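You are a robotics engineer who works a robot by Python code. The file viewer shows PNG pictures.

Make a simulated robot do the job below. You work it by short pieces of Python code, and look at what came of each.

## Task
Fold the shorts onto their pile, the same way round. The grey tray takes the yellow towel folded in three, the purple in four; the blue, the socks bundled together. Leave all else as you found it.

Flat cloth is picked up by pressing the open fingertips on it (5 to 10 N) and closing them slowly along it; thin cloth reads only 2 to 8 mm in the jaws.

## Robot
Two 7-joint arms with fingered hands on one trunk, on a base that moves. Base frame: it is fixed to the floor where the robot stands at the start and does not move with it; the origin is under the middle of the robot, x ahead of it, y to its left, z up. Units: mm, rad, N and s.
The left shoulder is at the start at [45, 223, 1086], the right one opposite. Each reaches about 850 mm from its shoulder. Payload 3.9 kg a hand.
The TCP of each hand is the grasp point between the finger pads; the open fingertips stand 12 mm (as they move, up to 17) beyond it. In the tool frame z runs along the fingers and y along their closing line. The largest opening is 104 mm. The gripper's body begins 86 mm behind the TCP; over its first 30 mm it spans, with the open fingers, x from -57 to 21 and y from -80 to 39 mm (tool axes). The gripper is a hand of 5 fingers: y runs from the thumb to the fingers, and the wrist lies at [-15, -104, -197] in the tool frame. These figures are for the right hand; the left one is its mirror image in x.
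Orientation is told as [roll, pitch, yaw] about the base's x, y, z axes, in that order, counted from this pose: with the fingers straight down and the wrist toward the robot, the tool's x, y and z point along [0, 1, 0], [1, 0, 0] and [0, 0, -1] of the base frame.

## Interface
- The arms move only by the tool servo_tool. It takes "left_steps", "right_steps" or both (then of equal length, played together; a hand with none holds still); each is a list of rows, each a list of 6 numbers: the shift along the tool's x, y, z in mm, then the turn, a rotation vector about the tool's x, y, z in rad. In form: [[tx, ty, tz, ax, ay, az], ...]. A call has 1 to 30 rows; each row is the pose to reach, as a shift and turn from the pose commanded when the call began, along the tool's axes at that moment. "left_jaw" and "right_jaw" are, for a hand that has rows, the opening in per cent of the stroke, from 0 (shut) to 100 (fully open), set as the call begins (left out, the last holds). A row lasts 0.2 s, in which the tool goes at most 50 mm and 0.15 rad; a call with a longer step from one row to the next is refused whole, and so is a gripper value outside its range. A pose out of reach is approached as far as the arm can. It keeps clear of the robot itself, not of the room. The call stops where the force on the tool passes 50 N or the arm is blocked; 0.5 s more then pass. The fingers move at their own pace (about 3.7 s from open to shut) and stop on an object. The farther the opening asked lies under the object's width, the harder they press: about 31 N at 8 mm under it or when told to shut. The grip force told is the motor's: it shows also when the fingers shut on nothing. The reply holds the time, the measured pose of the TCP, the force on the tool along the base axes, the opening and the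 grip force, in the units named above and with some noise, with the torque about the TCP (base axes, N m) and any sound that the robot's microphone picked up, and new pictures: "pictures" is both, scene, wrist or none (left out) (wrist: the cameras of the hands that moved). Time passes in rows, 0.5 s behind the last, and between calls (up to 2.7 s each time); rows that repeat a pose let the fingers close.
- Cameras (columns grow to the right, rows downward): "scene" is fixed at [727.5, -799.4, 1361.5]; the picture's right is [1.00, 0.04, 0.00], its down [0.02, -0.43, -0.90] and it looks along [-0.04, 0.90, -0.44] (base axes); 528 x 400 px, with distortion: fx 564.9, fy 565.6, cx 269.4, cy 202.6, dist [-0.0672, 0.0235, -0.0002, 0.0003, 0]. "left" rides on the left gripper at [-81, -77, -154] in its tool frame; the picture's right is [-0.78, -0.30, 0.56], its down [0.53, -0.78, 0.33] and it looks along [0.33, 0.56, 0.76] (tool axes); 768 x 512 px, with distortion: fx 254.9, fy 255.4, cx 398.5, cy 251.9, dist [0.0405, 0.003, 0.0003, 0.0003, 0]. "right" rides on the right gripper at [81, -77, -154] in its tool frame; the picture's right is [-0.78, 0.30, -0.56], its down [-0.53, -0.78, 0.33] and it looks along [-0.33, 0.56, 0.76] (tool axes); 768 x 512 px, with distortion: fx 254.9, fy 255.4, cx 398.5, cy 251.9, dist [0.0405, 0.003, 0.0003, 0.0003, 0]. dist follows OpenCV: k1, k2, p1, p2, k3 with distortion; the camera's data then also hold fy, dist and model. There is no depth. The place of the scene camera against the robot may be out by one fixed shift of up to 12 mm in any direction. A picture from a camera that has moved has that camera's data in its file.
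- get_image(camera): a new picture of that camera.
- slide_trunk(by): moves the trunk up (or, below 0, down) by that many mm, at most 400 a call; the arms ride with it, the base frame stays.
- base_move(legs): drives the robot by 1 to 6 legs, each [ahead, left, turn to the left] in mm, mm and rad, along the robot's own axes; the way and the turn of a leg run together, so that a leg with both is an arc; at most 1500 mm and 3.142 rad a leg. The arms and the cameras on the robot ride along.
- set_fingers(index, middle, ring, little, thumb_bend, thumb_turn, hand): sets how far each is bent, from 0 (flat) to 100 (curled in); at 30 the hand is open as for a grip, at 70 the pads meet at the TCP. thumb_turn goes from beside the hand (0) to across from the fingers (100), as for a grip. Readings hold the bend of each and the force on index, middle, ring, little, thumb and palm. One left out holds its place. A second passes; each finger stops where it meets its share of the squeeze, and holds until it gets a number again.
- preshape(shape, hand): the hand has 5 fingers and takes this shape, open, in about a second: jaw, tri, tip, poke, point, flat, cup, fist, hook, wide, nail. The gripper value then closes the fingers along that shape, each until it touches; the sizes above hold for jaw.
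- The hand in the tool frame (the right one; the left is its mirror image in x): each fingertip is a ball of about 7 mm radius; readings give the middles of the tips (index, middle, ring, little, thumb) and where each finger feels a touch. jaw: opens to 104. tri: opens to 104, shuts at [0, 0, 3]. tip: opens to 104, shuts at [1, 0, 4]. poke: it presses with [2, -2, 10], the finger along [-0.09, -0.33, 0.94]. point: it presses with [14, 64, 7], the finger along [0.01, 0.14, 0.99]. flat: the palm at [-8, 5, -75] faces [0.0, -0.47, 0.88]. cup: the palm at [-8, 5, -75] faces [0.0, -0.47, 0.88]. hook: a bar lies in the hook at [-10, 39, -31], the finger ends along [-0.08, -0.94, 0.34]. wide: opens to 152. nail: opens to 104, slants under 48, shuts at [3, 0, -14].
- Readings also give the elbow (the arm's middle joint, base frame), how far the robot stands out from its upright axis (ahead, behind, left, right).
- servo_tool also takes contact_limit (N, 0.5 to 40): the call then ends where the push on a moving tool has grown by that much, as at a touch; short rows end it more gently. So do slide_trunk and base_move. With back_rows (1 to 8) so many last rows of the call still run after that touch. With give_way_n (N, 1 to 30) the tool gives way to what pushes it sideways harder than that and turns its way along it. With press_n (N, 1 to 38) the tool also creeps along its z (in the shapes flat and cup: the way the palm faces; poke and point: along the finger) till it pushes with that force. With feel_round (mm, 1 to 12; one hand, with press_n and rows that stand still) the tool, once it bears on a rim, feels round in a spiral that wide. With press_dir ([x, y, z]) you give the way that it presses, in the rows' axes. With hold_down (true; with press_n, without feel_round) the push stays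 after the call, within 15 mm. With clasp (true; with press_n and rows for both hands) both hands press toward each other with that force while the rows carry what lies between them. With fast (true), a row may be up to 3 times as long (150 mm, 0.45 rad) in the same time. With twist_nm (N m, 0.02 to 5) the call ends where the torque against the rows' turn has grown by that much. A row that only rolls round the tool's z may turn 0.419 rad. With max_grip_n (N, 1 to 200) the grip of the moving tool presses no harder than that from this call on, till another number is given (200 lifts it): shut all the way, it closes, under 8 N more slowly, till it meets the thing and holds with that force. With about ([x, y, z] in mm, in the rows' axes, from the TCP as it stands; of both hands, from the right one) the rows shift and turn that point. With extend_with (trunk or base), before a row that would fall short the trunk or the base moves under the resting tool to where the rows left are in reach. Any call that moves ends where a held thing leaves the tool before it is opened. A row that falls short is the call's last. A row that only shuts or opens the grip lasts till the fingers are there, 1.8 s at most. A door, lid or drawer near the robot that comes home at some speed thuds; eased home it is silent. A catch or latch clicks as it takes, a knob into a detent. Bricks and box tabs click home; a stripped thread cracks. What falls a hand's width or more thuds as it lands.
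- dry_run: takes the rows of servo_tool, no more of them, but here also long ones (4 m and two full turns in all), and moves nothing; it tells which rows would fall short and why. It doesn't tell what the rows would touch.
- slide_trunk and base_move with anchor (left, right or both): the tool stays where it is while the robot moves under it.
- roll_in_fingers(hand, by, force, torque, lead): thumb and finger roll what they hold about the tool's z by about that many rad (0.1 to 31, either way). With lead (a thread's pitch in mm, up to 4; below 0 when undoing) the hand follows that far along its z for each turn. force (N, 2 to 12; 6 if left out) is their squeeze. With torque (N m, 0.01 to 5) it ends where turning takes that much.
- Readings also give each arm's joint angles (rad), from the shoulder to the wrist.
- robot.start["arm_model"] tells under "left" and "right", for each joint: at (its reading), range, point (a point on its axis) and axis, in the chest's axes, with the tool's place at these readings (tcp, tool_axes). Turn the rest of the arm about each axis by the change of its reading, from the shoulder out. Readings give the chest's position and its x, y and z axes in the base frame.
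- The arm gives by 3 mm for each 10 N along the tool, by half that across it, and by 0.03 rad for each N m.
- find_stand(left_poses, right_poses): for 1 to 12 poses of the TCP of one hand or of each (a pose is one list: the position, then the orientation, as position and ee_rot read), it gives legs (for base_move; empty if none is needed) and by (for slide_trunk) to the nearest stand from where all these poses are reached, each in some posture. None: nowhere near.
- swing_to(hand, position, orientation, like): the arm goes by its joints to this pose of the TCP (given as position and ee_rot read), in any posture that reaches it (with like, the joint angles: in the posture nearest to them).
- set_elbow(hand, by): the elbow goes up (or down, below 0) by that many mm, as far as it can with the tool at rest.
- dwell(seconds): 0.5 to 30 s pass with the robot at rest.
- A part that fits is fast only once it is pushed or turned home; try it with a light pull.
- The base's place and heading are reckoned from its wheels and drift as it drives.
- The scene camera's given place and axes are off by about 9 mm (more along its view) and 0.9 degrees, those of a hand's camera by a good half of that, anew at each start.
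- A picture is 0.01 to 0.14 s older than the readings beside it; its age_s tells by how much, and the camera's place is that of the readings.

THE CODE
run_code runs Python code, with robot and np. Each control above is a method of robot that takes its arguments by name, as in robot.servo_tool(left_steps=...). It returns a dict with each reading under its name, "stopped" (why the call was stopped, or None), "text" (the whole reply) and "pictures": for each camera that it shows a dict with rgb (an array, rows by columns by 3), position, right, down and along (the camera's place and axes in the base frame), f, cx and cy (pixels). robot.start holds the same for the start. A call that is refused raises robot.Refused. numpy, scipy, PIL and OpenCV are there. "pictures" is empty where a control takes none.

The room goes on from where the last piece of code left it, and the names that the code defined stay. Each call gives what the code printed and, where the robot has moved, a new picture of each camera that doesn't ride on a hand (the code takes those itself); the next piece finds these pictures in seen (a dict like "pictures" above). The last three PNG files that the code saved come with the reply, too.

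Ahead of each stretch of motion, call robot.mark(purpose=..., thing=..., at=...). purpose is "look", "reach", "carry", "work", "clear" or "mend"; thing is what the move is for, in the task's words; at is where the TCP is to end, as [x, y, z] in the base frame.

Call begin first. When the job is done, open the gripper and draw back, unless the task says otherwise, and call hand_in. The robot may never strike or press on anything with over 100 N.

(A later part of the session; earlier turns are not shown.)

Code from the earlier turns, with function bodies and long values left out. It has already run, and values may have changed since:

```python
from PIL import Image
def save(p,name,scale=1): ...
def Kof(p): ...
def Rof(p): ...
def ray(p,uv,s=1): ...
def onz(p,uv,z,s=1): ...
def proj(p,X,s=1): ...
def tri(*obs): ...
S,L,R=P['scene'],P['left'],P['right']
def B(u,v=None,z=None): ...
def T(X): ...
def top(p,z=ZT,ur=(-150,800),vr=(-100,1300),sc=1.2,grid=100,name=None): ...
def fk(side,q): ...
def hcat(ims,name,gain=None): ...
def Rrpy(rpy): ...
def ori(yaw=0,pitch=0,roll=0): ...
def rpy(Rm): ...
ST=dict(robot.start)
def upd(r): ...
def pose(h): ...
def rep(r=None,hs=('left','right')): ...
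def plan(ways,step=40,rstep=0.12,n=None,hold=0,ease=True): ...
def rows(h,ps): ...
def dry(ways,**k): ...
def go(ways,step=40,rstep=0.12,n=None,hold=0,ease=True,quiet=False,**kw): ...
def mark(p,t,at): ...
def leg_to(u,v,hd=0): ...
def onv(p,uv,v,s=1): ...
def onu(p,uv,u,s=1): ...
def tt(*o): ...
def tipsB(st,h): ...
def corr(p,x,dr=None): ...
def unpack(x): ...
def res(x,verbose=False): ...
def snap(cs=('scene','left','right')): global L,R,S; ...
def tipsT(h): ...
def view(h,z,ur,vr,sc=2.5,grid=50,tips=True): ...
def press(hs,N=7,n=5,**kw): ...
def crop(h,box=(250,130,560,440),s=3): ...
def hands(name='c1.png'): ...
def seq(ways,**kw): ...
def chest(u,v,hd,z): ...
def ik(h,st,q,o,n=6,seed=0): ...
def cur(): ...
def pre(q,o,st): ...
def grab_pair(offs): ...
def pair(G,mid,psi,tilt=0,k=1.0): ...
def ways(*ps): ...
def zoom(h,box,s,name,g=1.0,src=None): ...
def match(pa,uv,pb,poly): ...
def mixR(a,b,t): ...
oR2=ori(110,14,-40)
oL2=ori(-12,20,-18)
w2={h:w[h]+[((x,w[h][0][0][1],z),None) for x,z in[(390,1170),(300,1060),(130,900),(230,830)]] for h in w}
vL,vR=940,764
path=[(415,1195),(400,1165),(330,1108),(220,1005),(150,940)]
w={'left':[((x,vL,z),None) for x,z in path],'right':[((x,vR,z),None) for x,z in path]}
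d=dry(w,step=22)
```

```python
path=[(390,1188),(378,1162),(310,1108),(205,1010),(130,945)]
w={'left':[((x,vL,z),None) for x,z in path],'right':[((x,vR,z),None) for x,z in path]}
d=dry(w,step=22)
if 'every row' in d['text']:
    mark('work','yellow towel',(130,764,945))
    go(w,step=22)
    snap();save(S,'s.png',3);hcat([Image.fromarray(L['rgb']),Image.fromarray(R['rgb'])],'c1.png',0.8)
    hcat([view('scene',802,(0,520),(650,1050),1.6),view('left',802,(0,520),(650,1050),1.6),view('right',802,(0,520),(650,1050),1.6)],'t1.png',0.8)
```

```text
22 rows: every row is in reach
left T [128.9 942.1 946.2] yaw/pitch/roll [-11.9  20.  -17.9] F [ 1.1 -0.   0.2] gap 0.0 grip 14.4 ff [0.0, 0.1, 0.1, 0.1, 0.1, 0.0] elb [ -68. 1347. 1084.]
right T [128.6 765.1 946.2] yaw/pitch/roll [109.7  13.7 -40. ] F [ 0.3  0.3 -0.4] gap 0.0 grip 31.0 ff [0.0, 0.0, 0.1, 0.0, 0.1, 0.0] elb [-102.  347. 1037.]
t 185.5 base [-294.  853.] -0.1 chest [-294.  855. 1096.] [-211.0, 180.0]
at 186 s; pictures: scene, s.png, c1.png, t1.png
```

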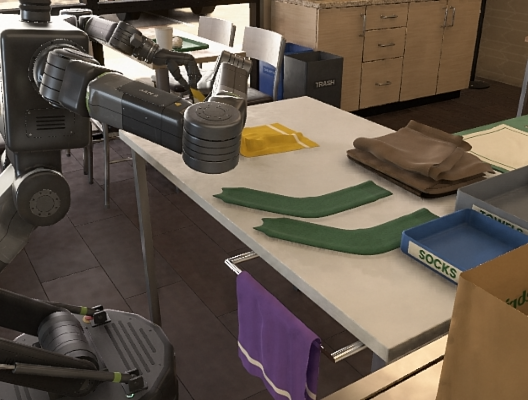

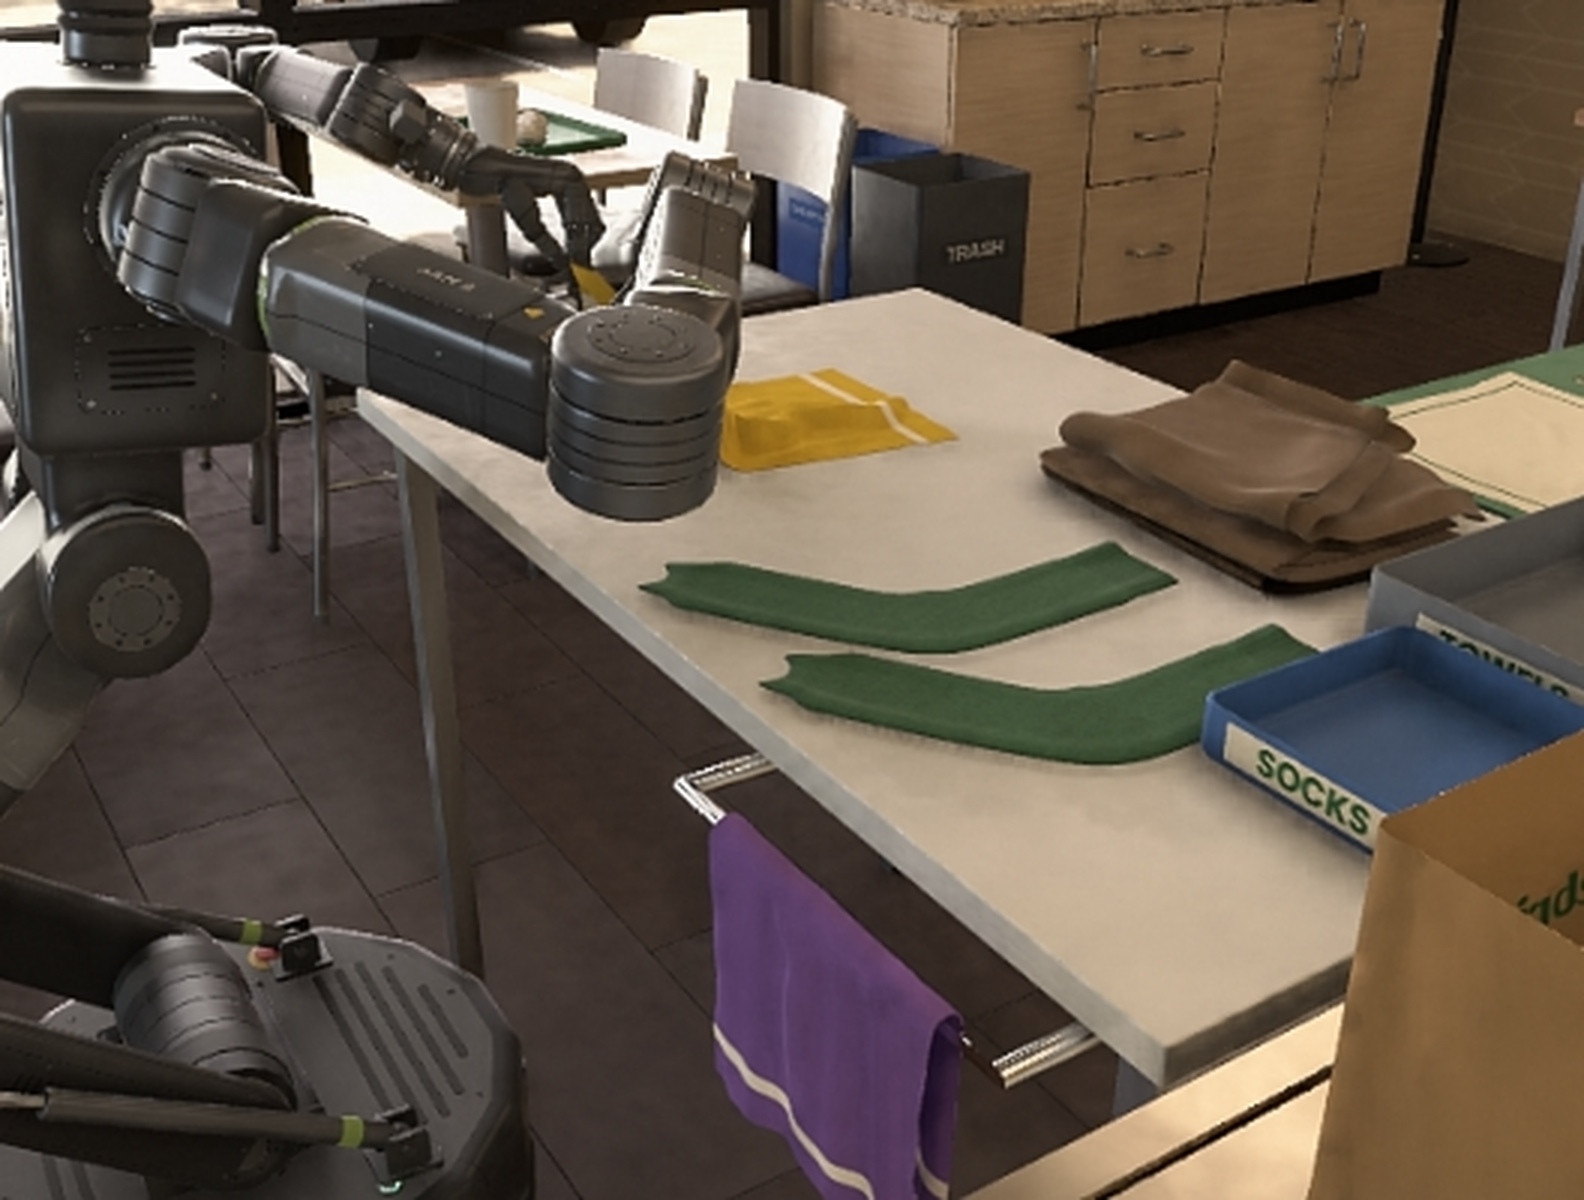

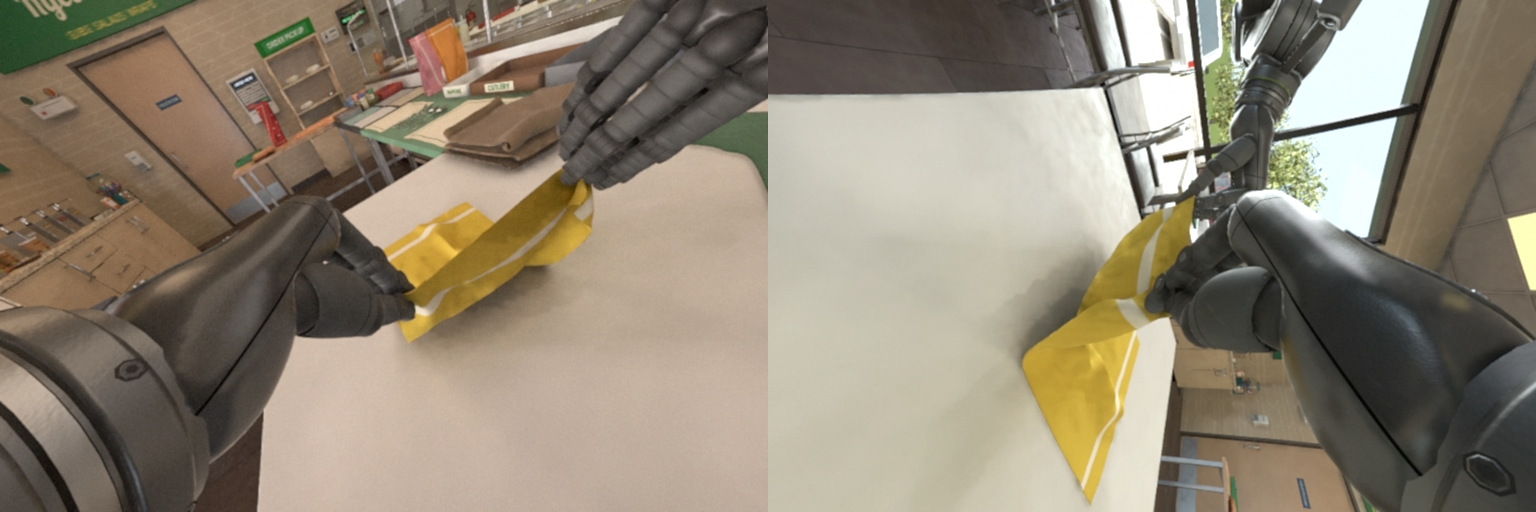

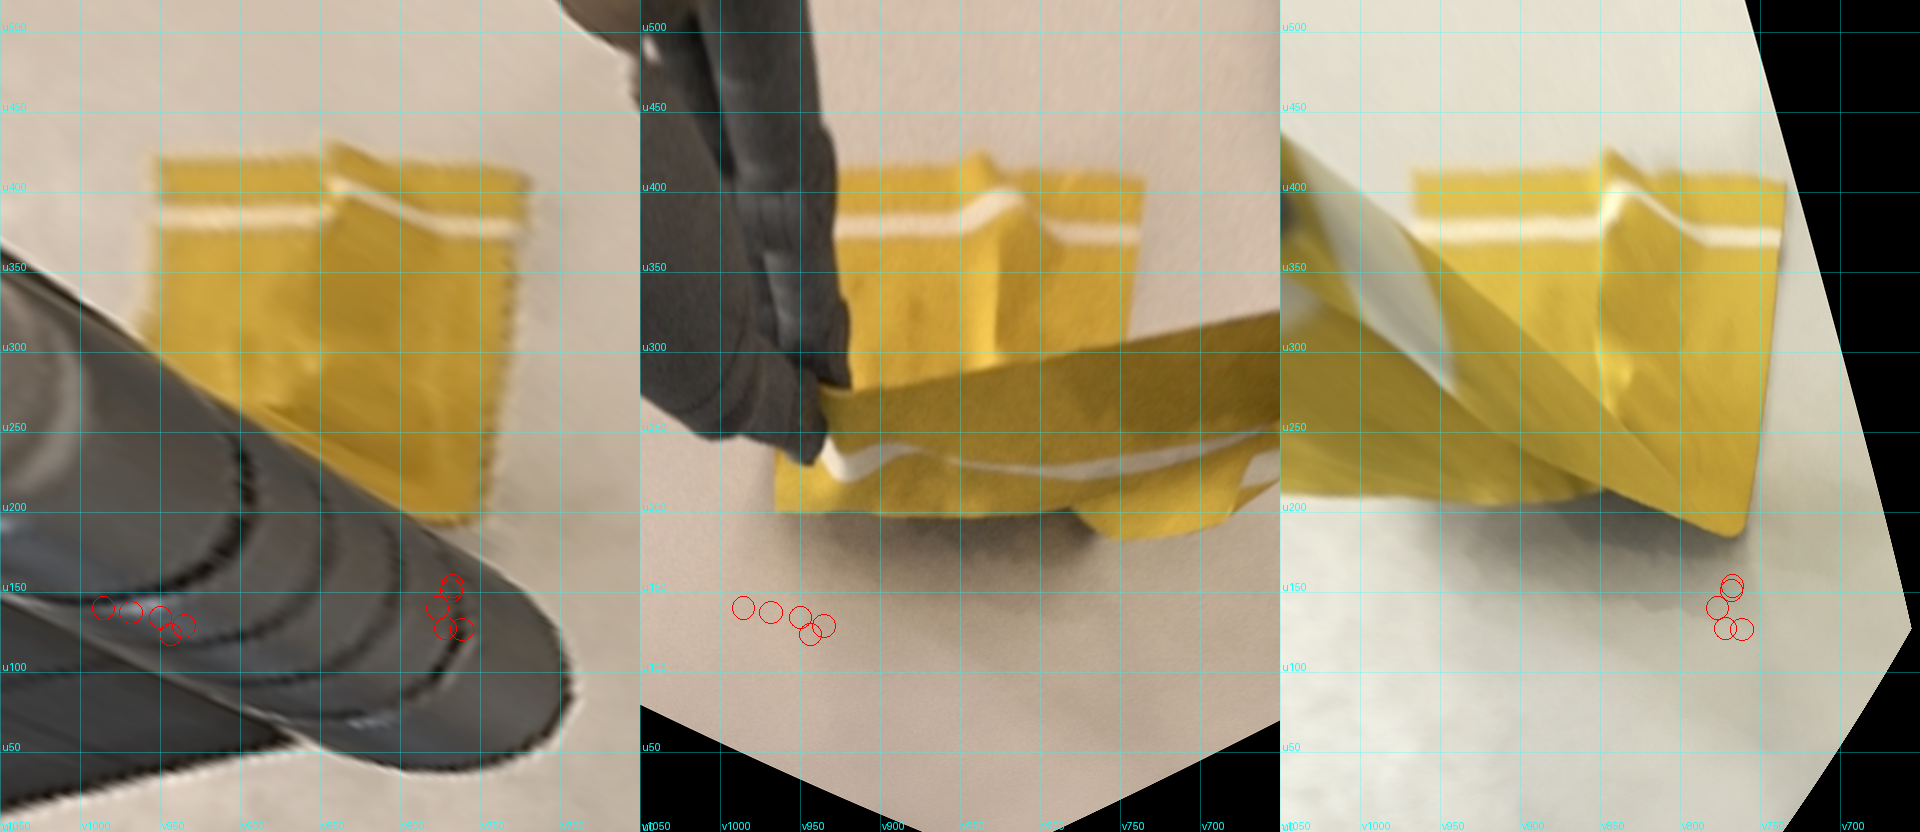

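```python
w={'left':[((140,945,915),ori(-12,12,-16)),((195,947,880),ori(-10,2,-12)),((245,949,842),ori(-8,-6,-8)),((266,949,824),ori(-8,-8,-6))],
   'right':[((140,765,915),ori(108,12,-30)),((195,766,880),ori(106,10,-15)),((245,768,842),ori(104,8,-4)),((266,768,824),ori(102,6,0))]}
d=dry(w,step=18,rstep=.08)
if 'every row' in d['text']:
    mark('work','yellow towel',(266,768,824))
    go(w,step=18,rstep=.08)
    snap();hcat([Image.fromarray(L['rgb']),Image.fromarray(R['rgb'])],'c1.png',0.8)
    hcat([view('scene',805,(80,480),(680,1020),1.9),view('left',805,(80,480),(680,1020),1.9),view('right',805,(80,480),(680,1020),1.9)],'t1.png',0.8)
```

```text
13 rows: every row is in reach
left T [266.3 948.2 824. ] yaw/pitch/roll [-8.3 -7.8 -6.4] F [0.  0.  0.4] gap 0.0 grip 13.6 ff [0.0, 0.1, 0.1, 0.0, 0.1, 0.0] elb [  27. 1246. 1076.]
right T [266.3 768.8 823. ] yaw/pitch/roll [101.9   5.9   0.1] F [ 0.   0.2 -0.1] gap 0.0 grip 30.7 ff [0.0, 0.1, 0.1, 0.1, 0.1, 0.1] elb [  39.  504. 1018.]
t 188.7 base [-294.  853.] -0.1 chest [-291.  855. 1095.] [-211.0, 180.0]
at 189 s; pictures: scene, c1.png, t1.png
```

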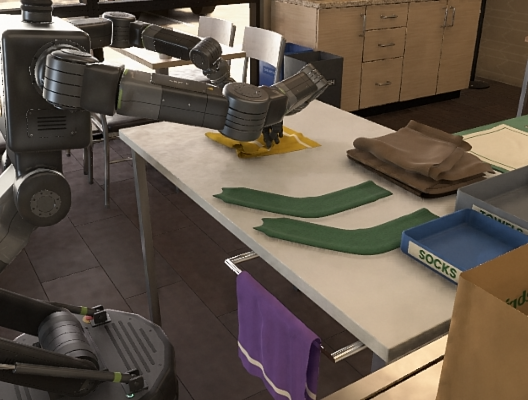

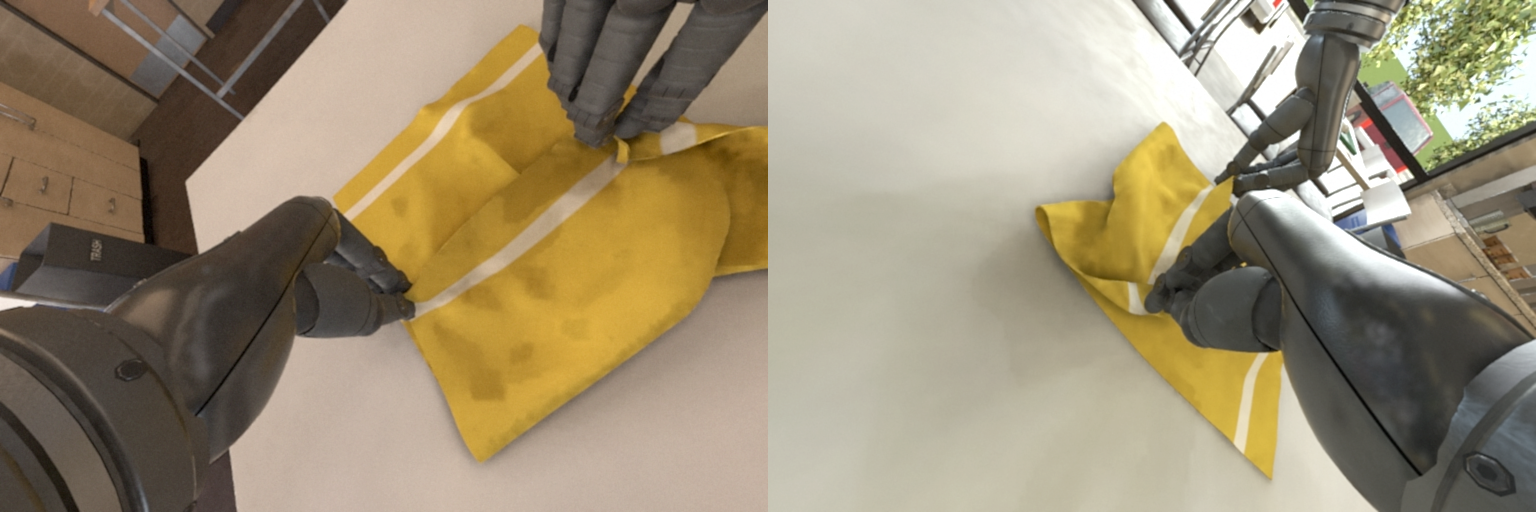

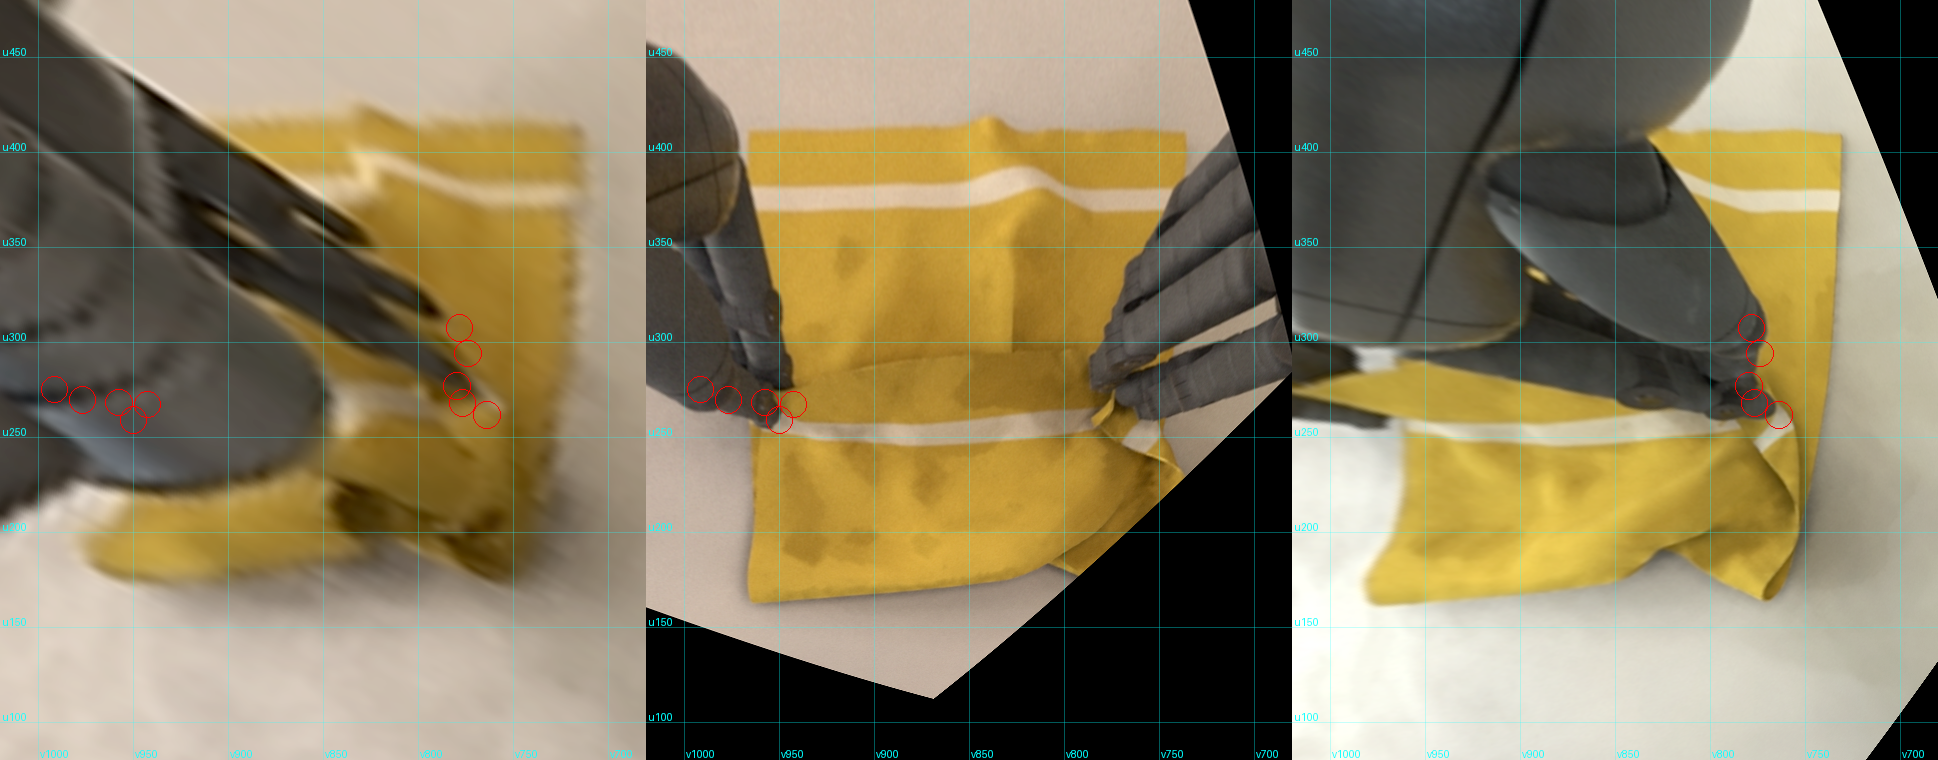

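```python
mark('clear','yellow towel',(262,690,840))
r=seq({'left':[((267,948,822),ori(-8,-4,-4),2),((280,950,821),ori(-8,0,0),5),((310,952,830),ori(-8,0,0),6),((330,952,865),ori(-8,0,0),3)],
       'right':[((265,768,820),ori(100,3,0),2),((262,752,818),ori(95,0,0),5),((256,688,818),ori(90,0,0),6),((258,675,865),ori(85,0,0),3)]},left_jaw=35,right_jaw=35)
snap();hcat([Image.fromarray(L['rgb']),Image.fromarray(R['rgb'])],'c1.png',0.8)
hcat([view('scene',805,(80,480),(680,1020),1.9),view('left',805,(80,480),(680,1020),1.9),view('right',805,(80,480),(680,1020),1.9)],'t1.png',0.8)
```

```text
left T [330.3 951.6 864.9] yaw/pitch/roll [-8.  -0.4  0.1] F [0.3 0.1 0.2] gap 35.6 grip 0.1 ff [0.0, 0.0, 0.1, 0.1, 0.1, 0.0] elb [  42. 1219. 1095.]
right T [258.3 673.2 864.9] yaw/pitch/roll [85.1  0.2  0.2] F [ 0.   0.2 -0.3] gap 38.2 grip 0.2 ff [0.0, 0.1, 0.1, 0.0, 0.1, 0.0] elb [  -5.  424. 1050.]
t 192.6 base [-294.  853.] -0.1 chest [-292.  854. 1095.] [-211.0, 180.0]
at 193 s; pictures: scene, c1.png, t1.png
```

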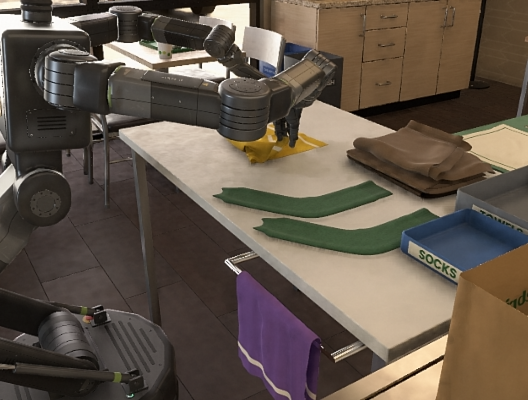

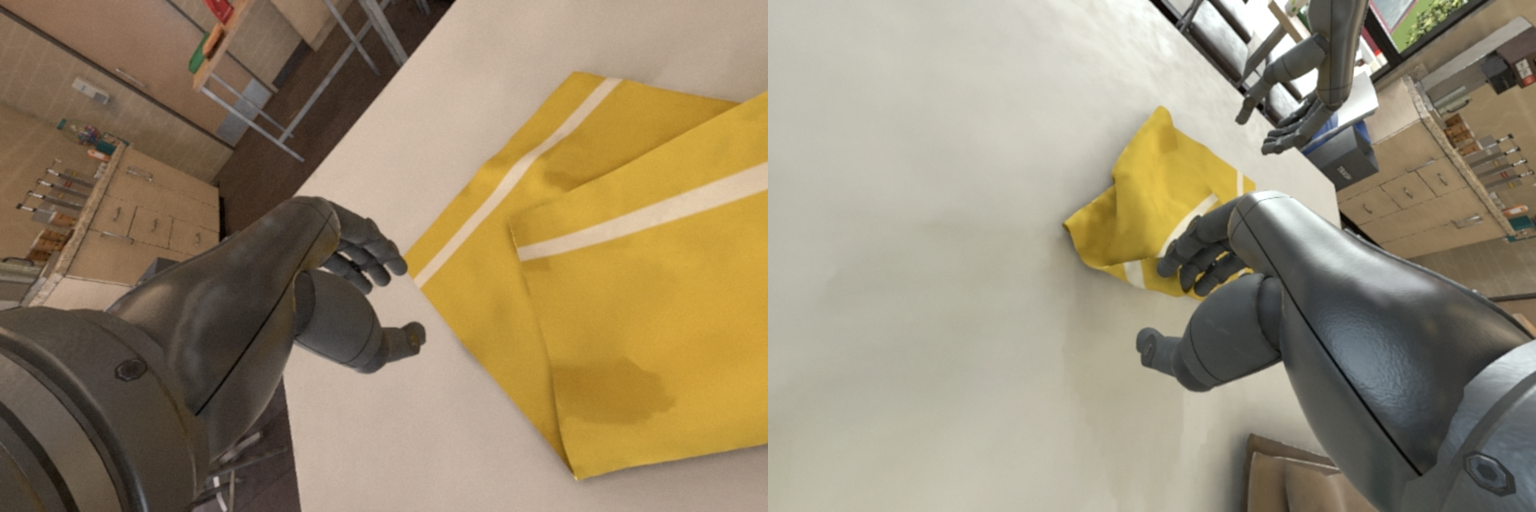

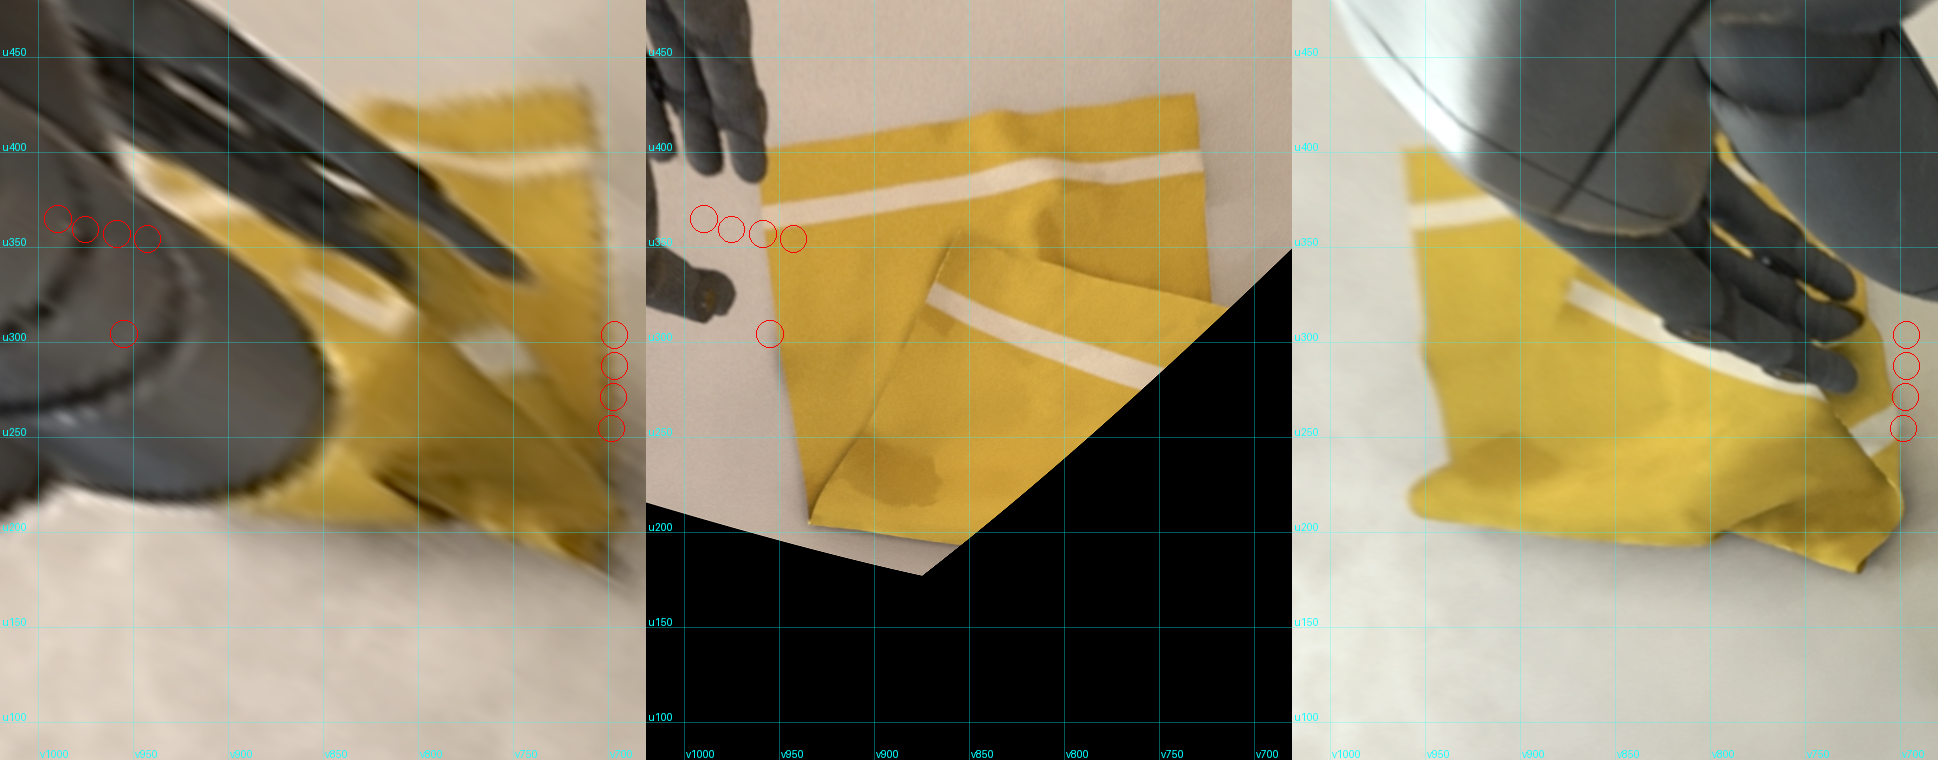

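```python
zoom('right',(270,90,520,340),5,'c0.png',1.0);zoom('scene',(215,90,345,180),10,'c2.png',1.0)
print(ST['right_fingertips'],ST['left_fingertips'])
```

```text
[[6.0, 24.6, 3.9], [-10.7, 24.9, 3.0], [-27.1, 25.8, 0.9], [-43.1, 27.1, -12.0], [0.2, -27.7, 3.5]] [[-5.9, 24.9, 3.8], [10.6, 25.4, 4.0], [27.2, 25.5, 0.4], [42.4, 28.7, -11.8], [-0.6, -26.1, 3.0]]
at 193 s; pictures: c0.png, c2.png
```

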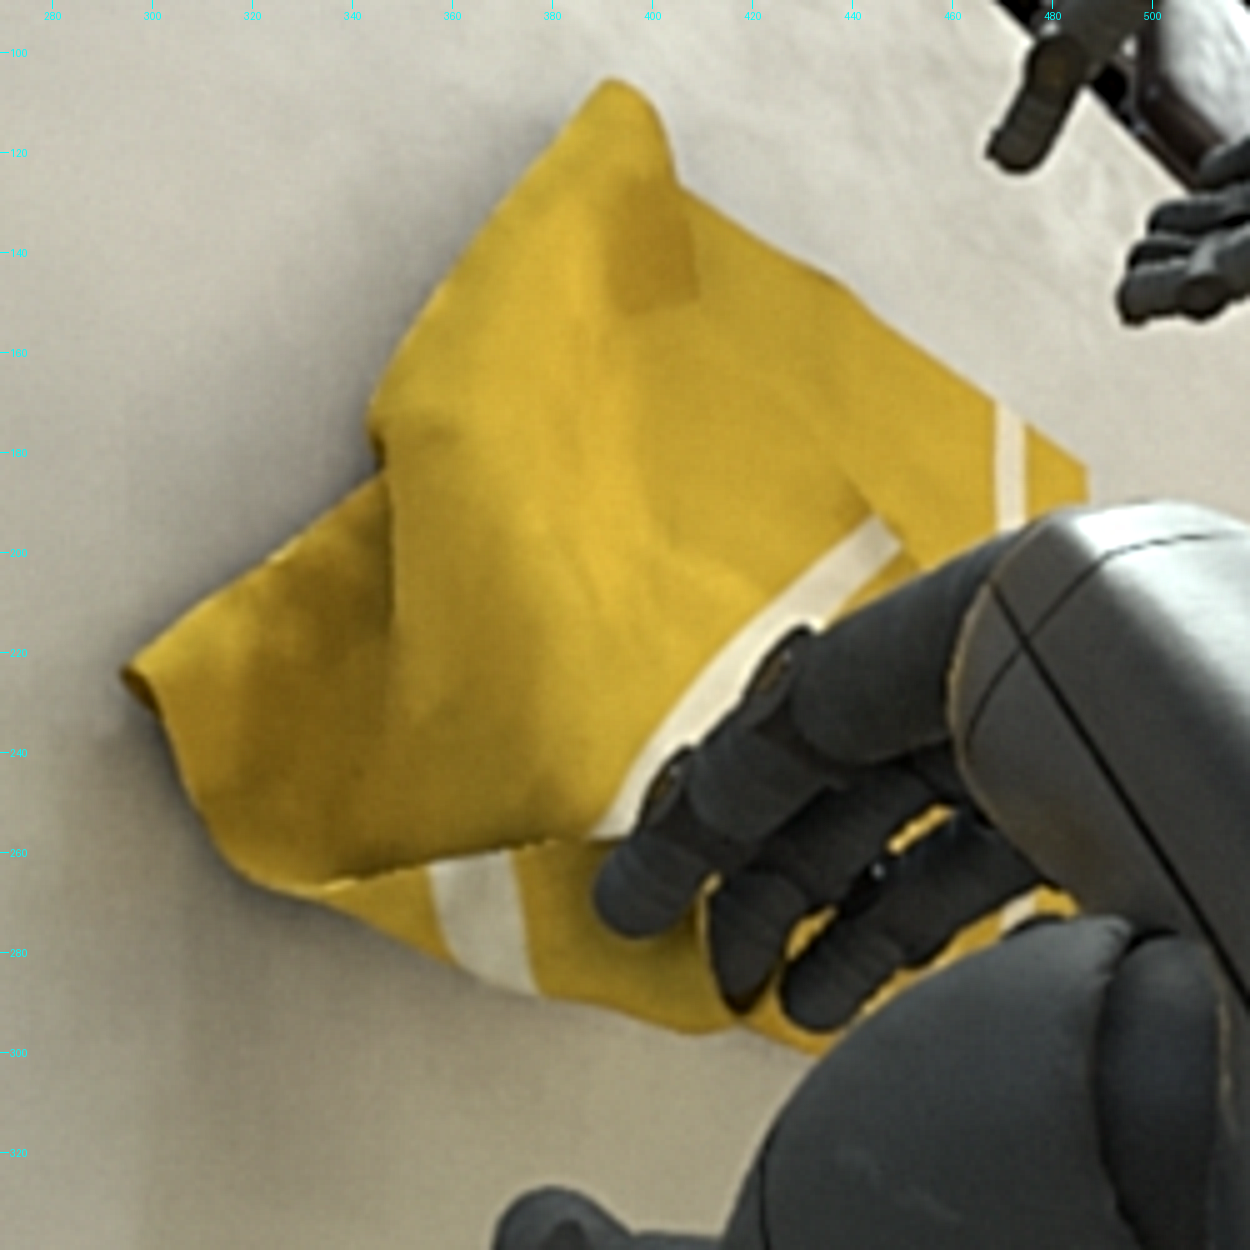

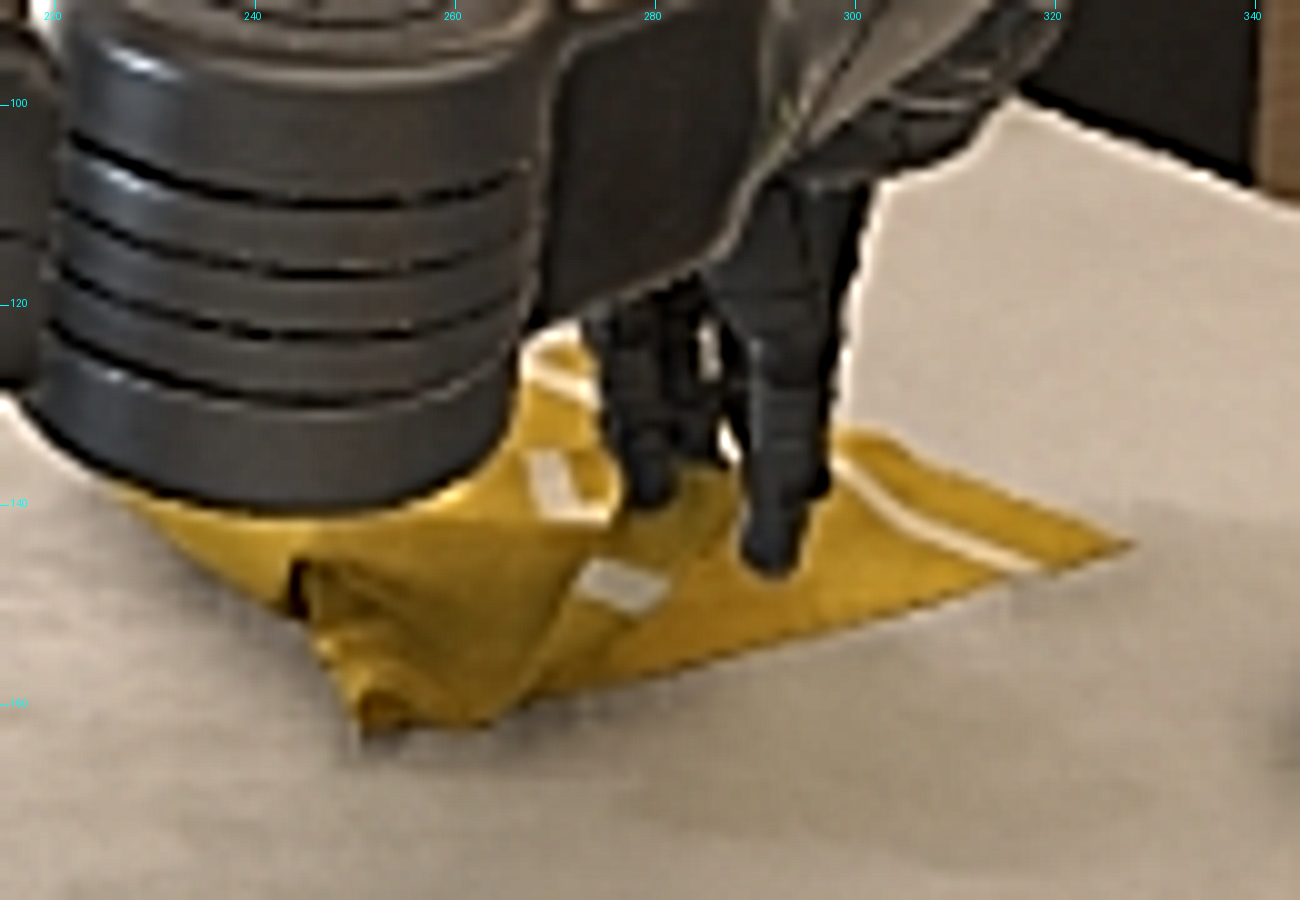

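```python
mark('mend','yellow towel',(258,673,865))
print(ST['right_bend'])
r=upd(robot.set_fingers(hand='right',index=28));rep(r,('right',))
snap();zoom('right',(270,90,520,340),4,'c0.png',1.0)
hcat([view('scene',805,(80,480),(680,1020),1.9),view('left',805,(80,480),(680,1020),1.9),view('right',805,(80,480),(680,1020),1.9)],'t1.png',0.8)
```

```text
[56.0, 56.0, 56.0, 56.0, 55.0, 100.0]
right T [258.2 673.2 864.6] yaw/pitch/roll [85.1  0.2  0.3] F [-0.1  0.2 -0.3] gap 64.8 grip 0.1 ff [0.0, 0.0, 0.0, 0.0, 0.1, 0.1] elb [  -4.  425. 1050.]
t 193.8 base [-294.  853.] -0.1 chest [-292.  854. 1095.] [-211.0, 180.0]
at 194 s; pictures: scene, c0.png, t1.png
```

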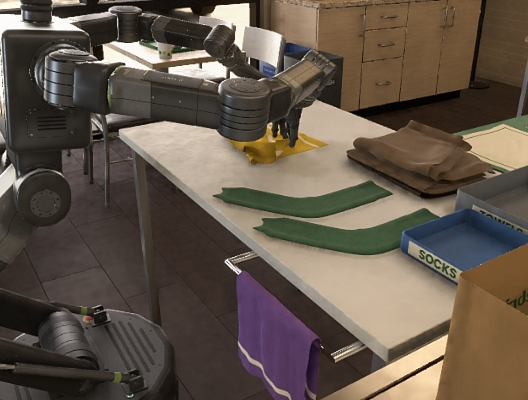

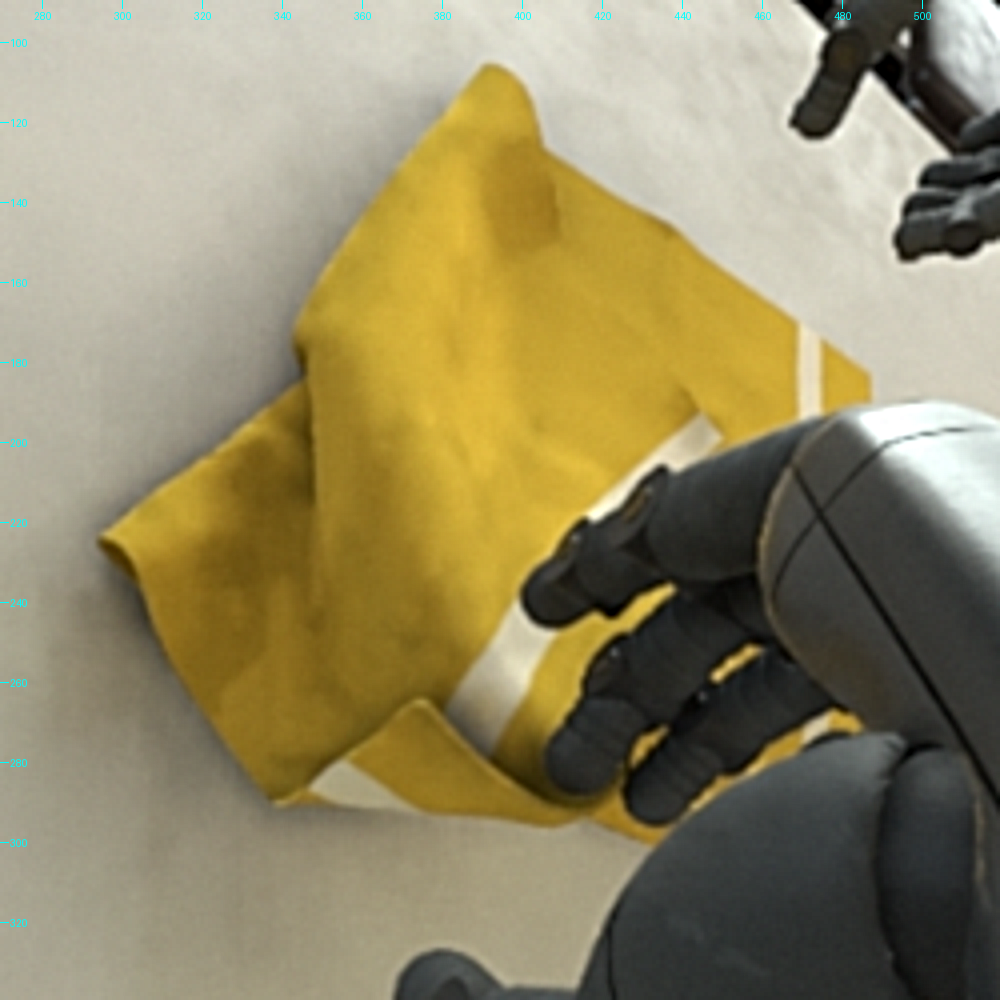

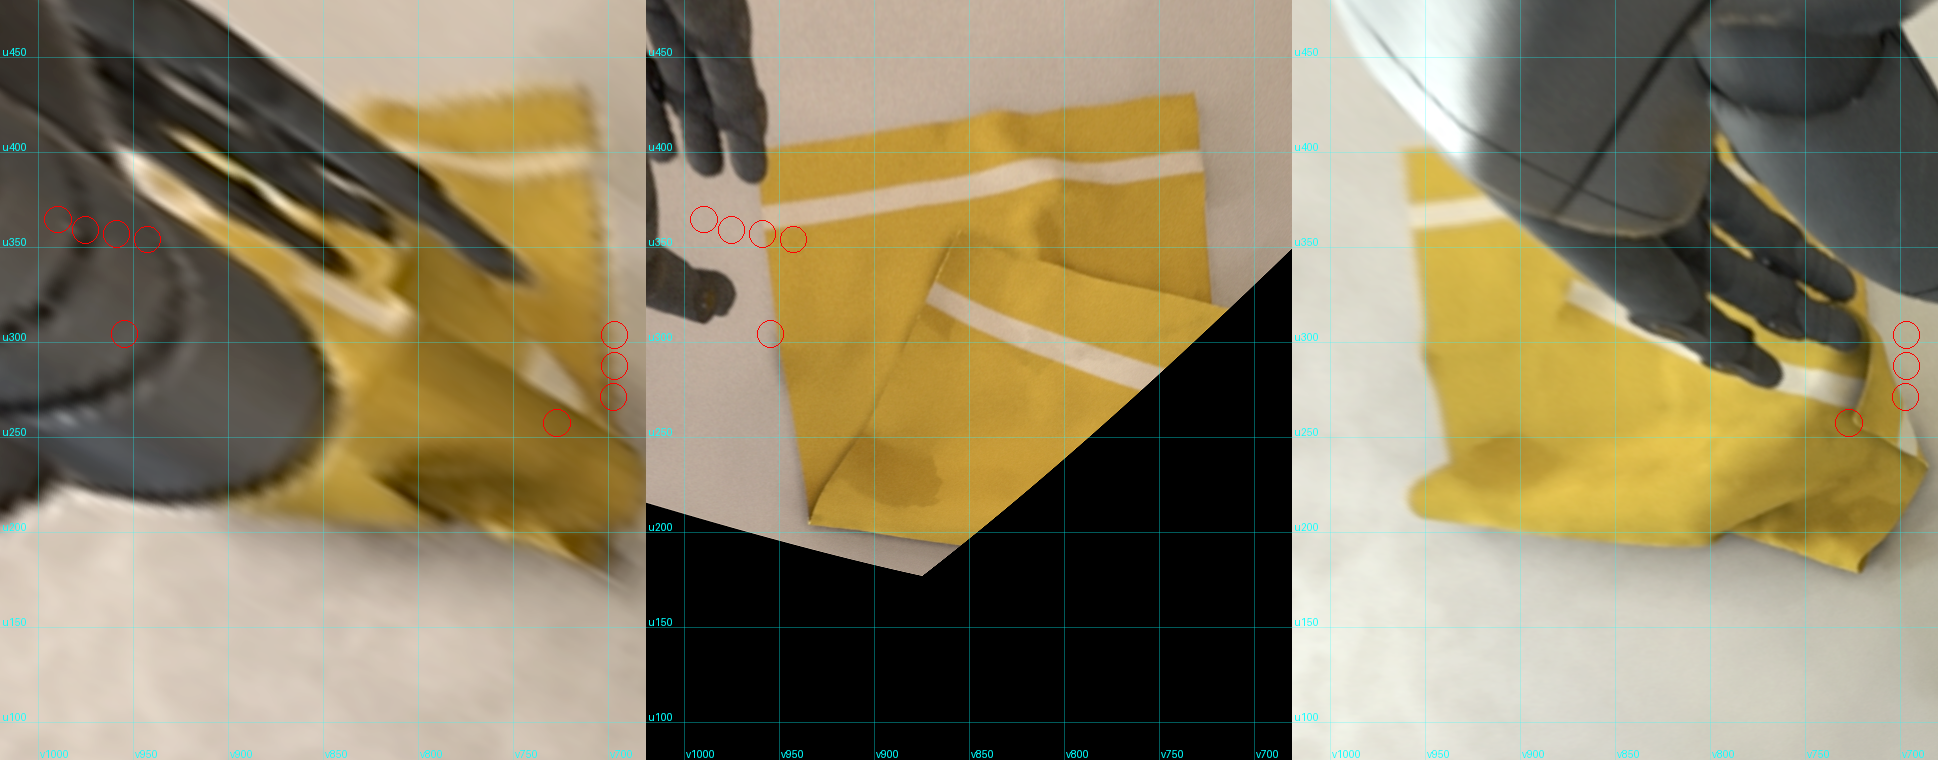

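```python
oR=ori(22,1);oL=ori(-8,1)
w={'left':[((345,950,880),oL),((375,942,880),oL),((384,940,835),oL)],'right':[((262,680,925),ori(80)),((370,735,900),ori(35)),((407,748,835),oR)]}
d=dry(w,step=30)
if 'every row' in d['text']:
    mark('mend','yellow towel',(407,748,812))
    go(w,step=30,left_jaw=38,right_jaw=38)
    snap()
    hcat([view('scene',803,(140,480),(660,1020),1.8),view('left',803,(140,480),(660,1020),1.8),view('right',803,(140,480),(660,1020),1.8)],'t1.png',0.8)
```

```text
14 rows: every row is in reach
left T [383.8 940.1 835.3] yaw/pitch/roll [-8.   1.2 -0.1] F [0.2 0.1 0.4] gap 38.5 grip 0.0 ff [0.1, 0.1, 0.1, 0.0, 0.0, 0.0] elb [  58. 1177. 1074.]
right T [406.9 748.7 835.7] yaw/pitch/roll [21.9  1.3  0. ] F [0.1 0.1 0.1] gap 38.5 grip 0.1 ff [0.1, 0.0, 0.0, 0.1, 0.0, 0.0] elb [  56.  529. 1063.]
t 197.4 base [-294.  853.] -0.1 chest [-291.  855. 1095.] [-211.0, 180.0]
at 197 s; pictures: scene, t1.png
```

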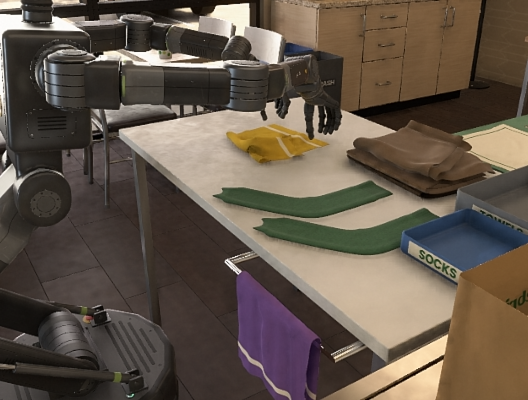

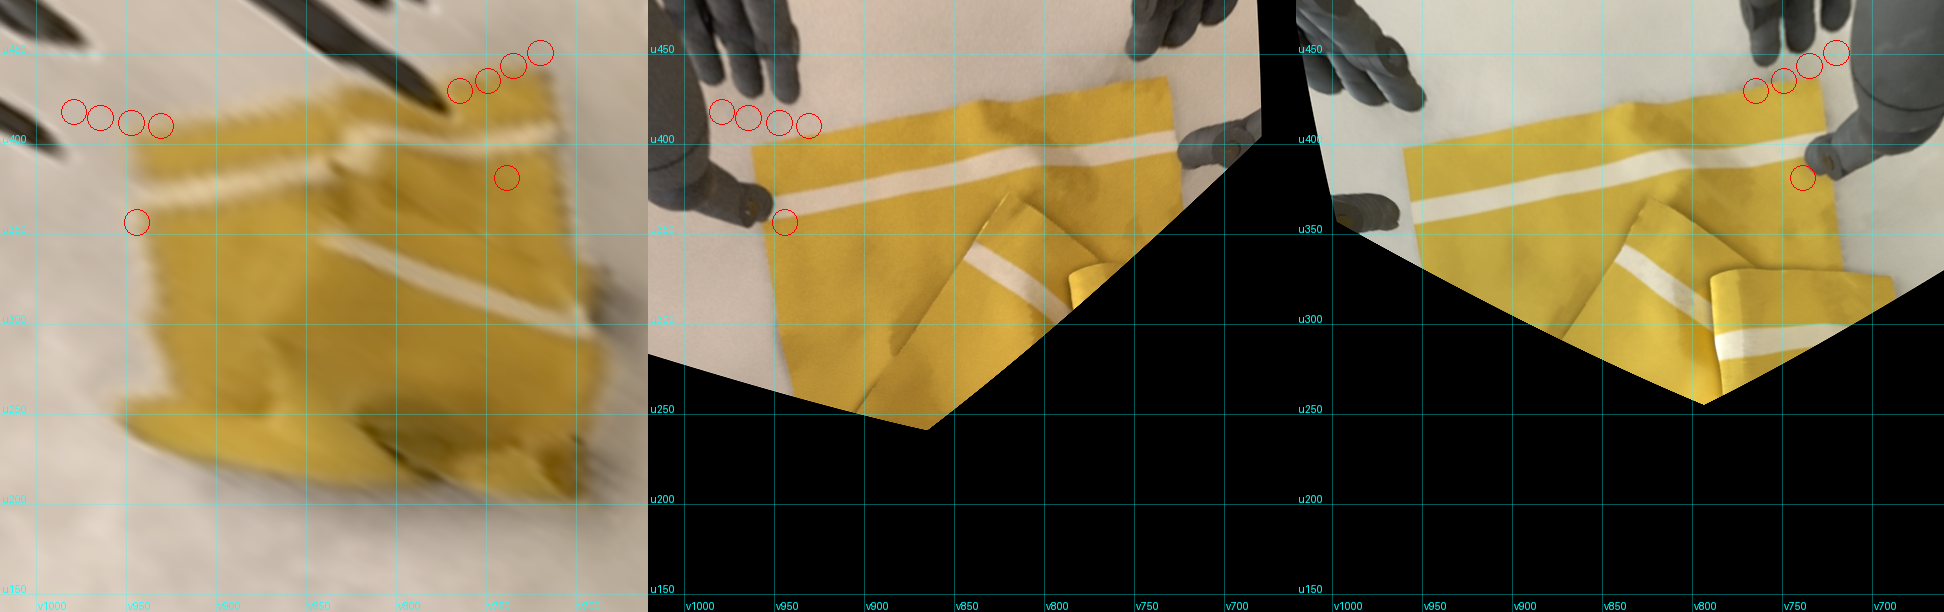

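```python
go({'left':[((381,936,818),None)],'right':[((412,753,818),None)]},step=10,quiet=True)
r=press(('left','right'),6,6)
print(ST['left_moment'],ST['right_moment'])
r=press(('left','right'),6,9,left_jaw=0,right_jaw=0,max_grip_n=12)
print(ST['left_fingertips'],ST['right_fingertips'])
snap();hands()
```

```text
left T [381.4 936.1 812.9] yaw/pitch/roll [-8.   1.  -0.1] F [-0.2  0.6  6.6] gap 39.6 grip 0.1 ff [0.0, 0.1, 0.0, 0.0, 0.1, 0.0] elb [  59. 1171. 1065.]
right T [412.4 754.  813.1] yaw/pitch/roll [22.1  1.1 -0. ] F [ 0.  -0.6  6. ] gap 40.0 grip 0.1 ff [0.1, 0.0, 0.0, 0.0, 0.0, 0.0] elb [  58.  544. 1050.]
t 199.8 base [-294.  853.] -0.1 chest [-293.  855. 1096.] [-211.0, 180.0]
[-0.07, 0.24, -0.01] [-0.17, 0.11, 0.02]
left T [381.8 935.2 813.2] yaw/pitch/roll [-7.9  1.3 -0.1] F [-0.3 -0.6  5.7] gap 0.0 grip 12.0 ff [0.1, 0.0, 0.0, 0.1, 0.0, 0.0] elb [  59. 1171. 1065.]
right T [412.8 754.7 813.7] yaw/pitch/roll [22.1  1.4  0.1] F [-1.2  0.4  6.3] gap 0.0 grip 12.1 ff [0.0, 0.0, 0.0, 0.0, 0.0, 0.1] elb [  58.  544. 1049.]
t 203.8 base [-294.  853.] -0.1 chest [-293.  855. 1096.] [-211.0, 180.0]
[[-5.9, -0.2, 2.7], [10.8, 2.4, 3.9], [27.9, -0.2, -0.4], [42.9, 1.0, -12.2], [1.3, -12.1, 3.7]] [[7.4, 0.9, 3.7], [-11.1, 5.0, 5.1], [-27.4, -0.2, 0.8], [-43.0, 2.2, -12.8], [-0.8, -9.7, 4.6]]
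at 204 s; pictures: scene, c1.png
```

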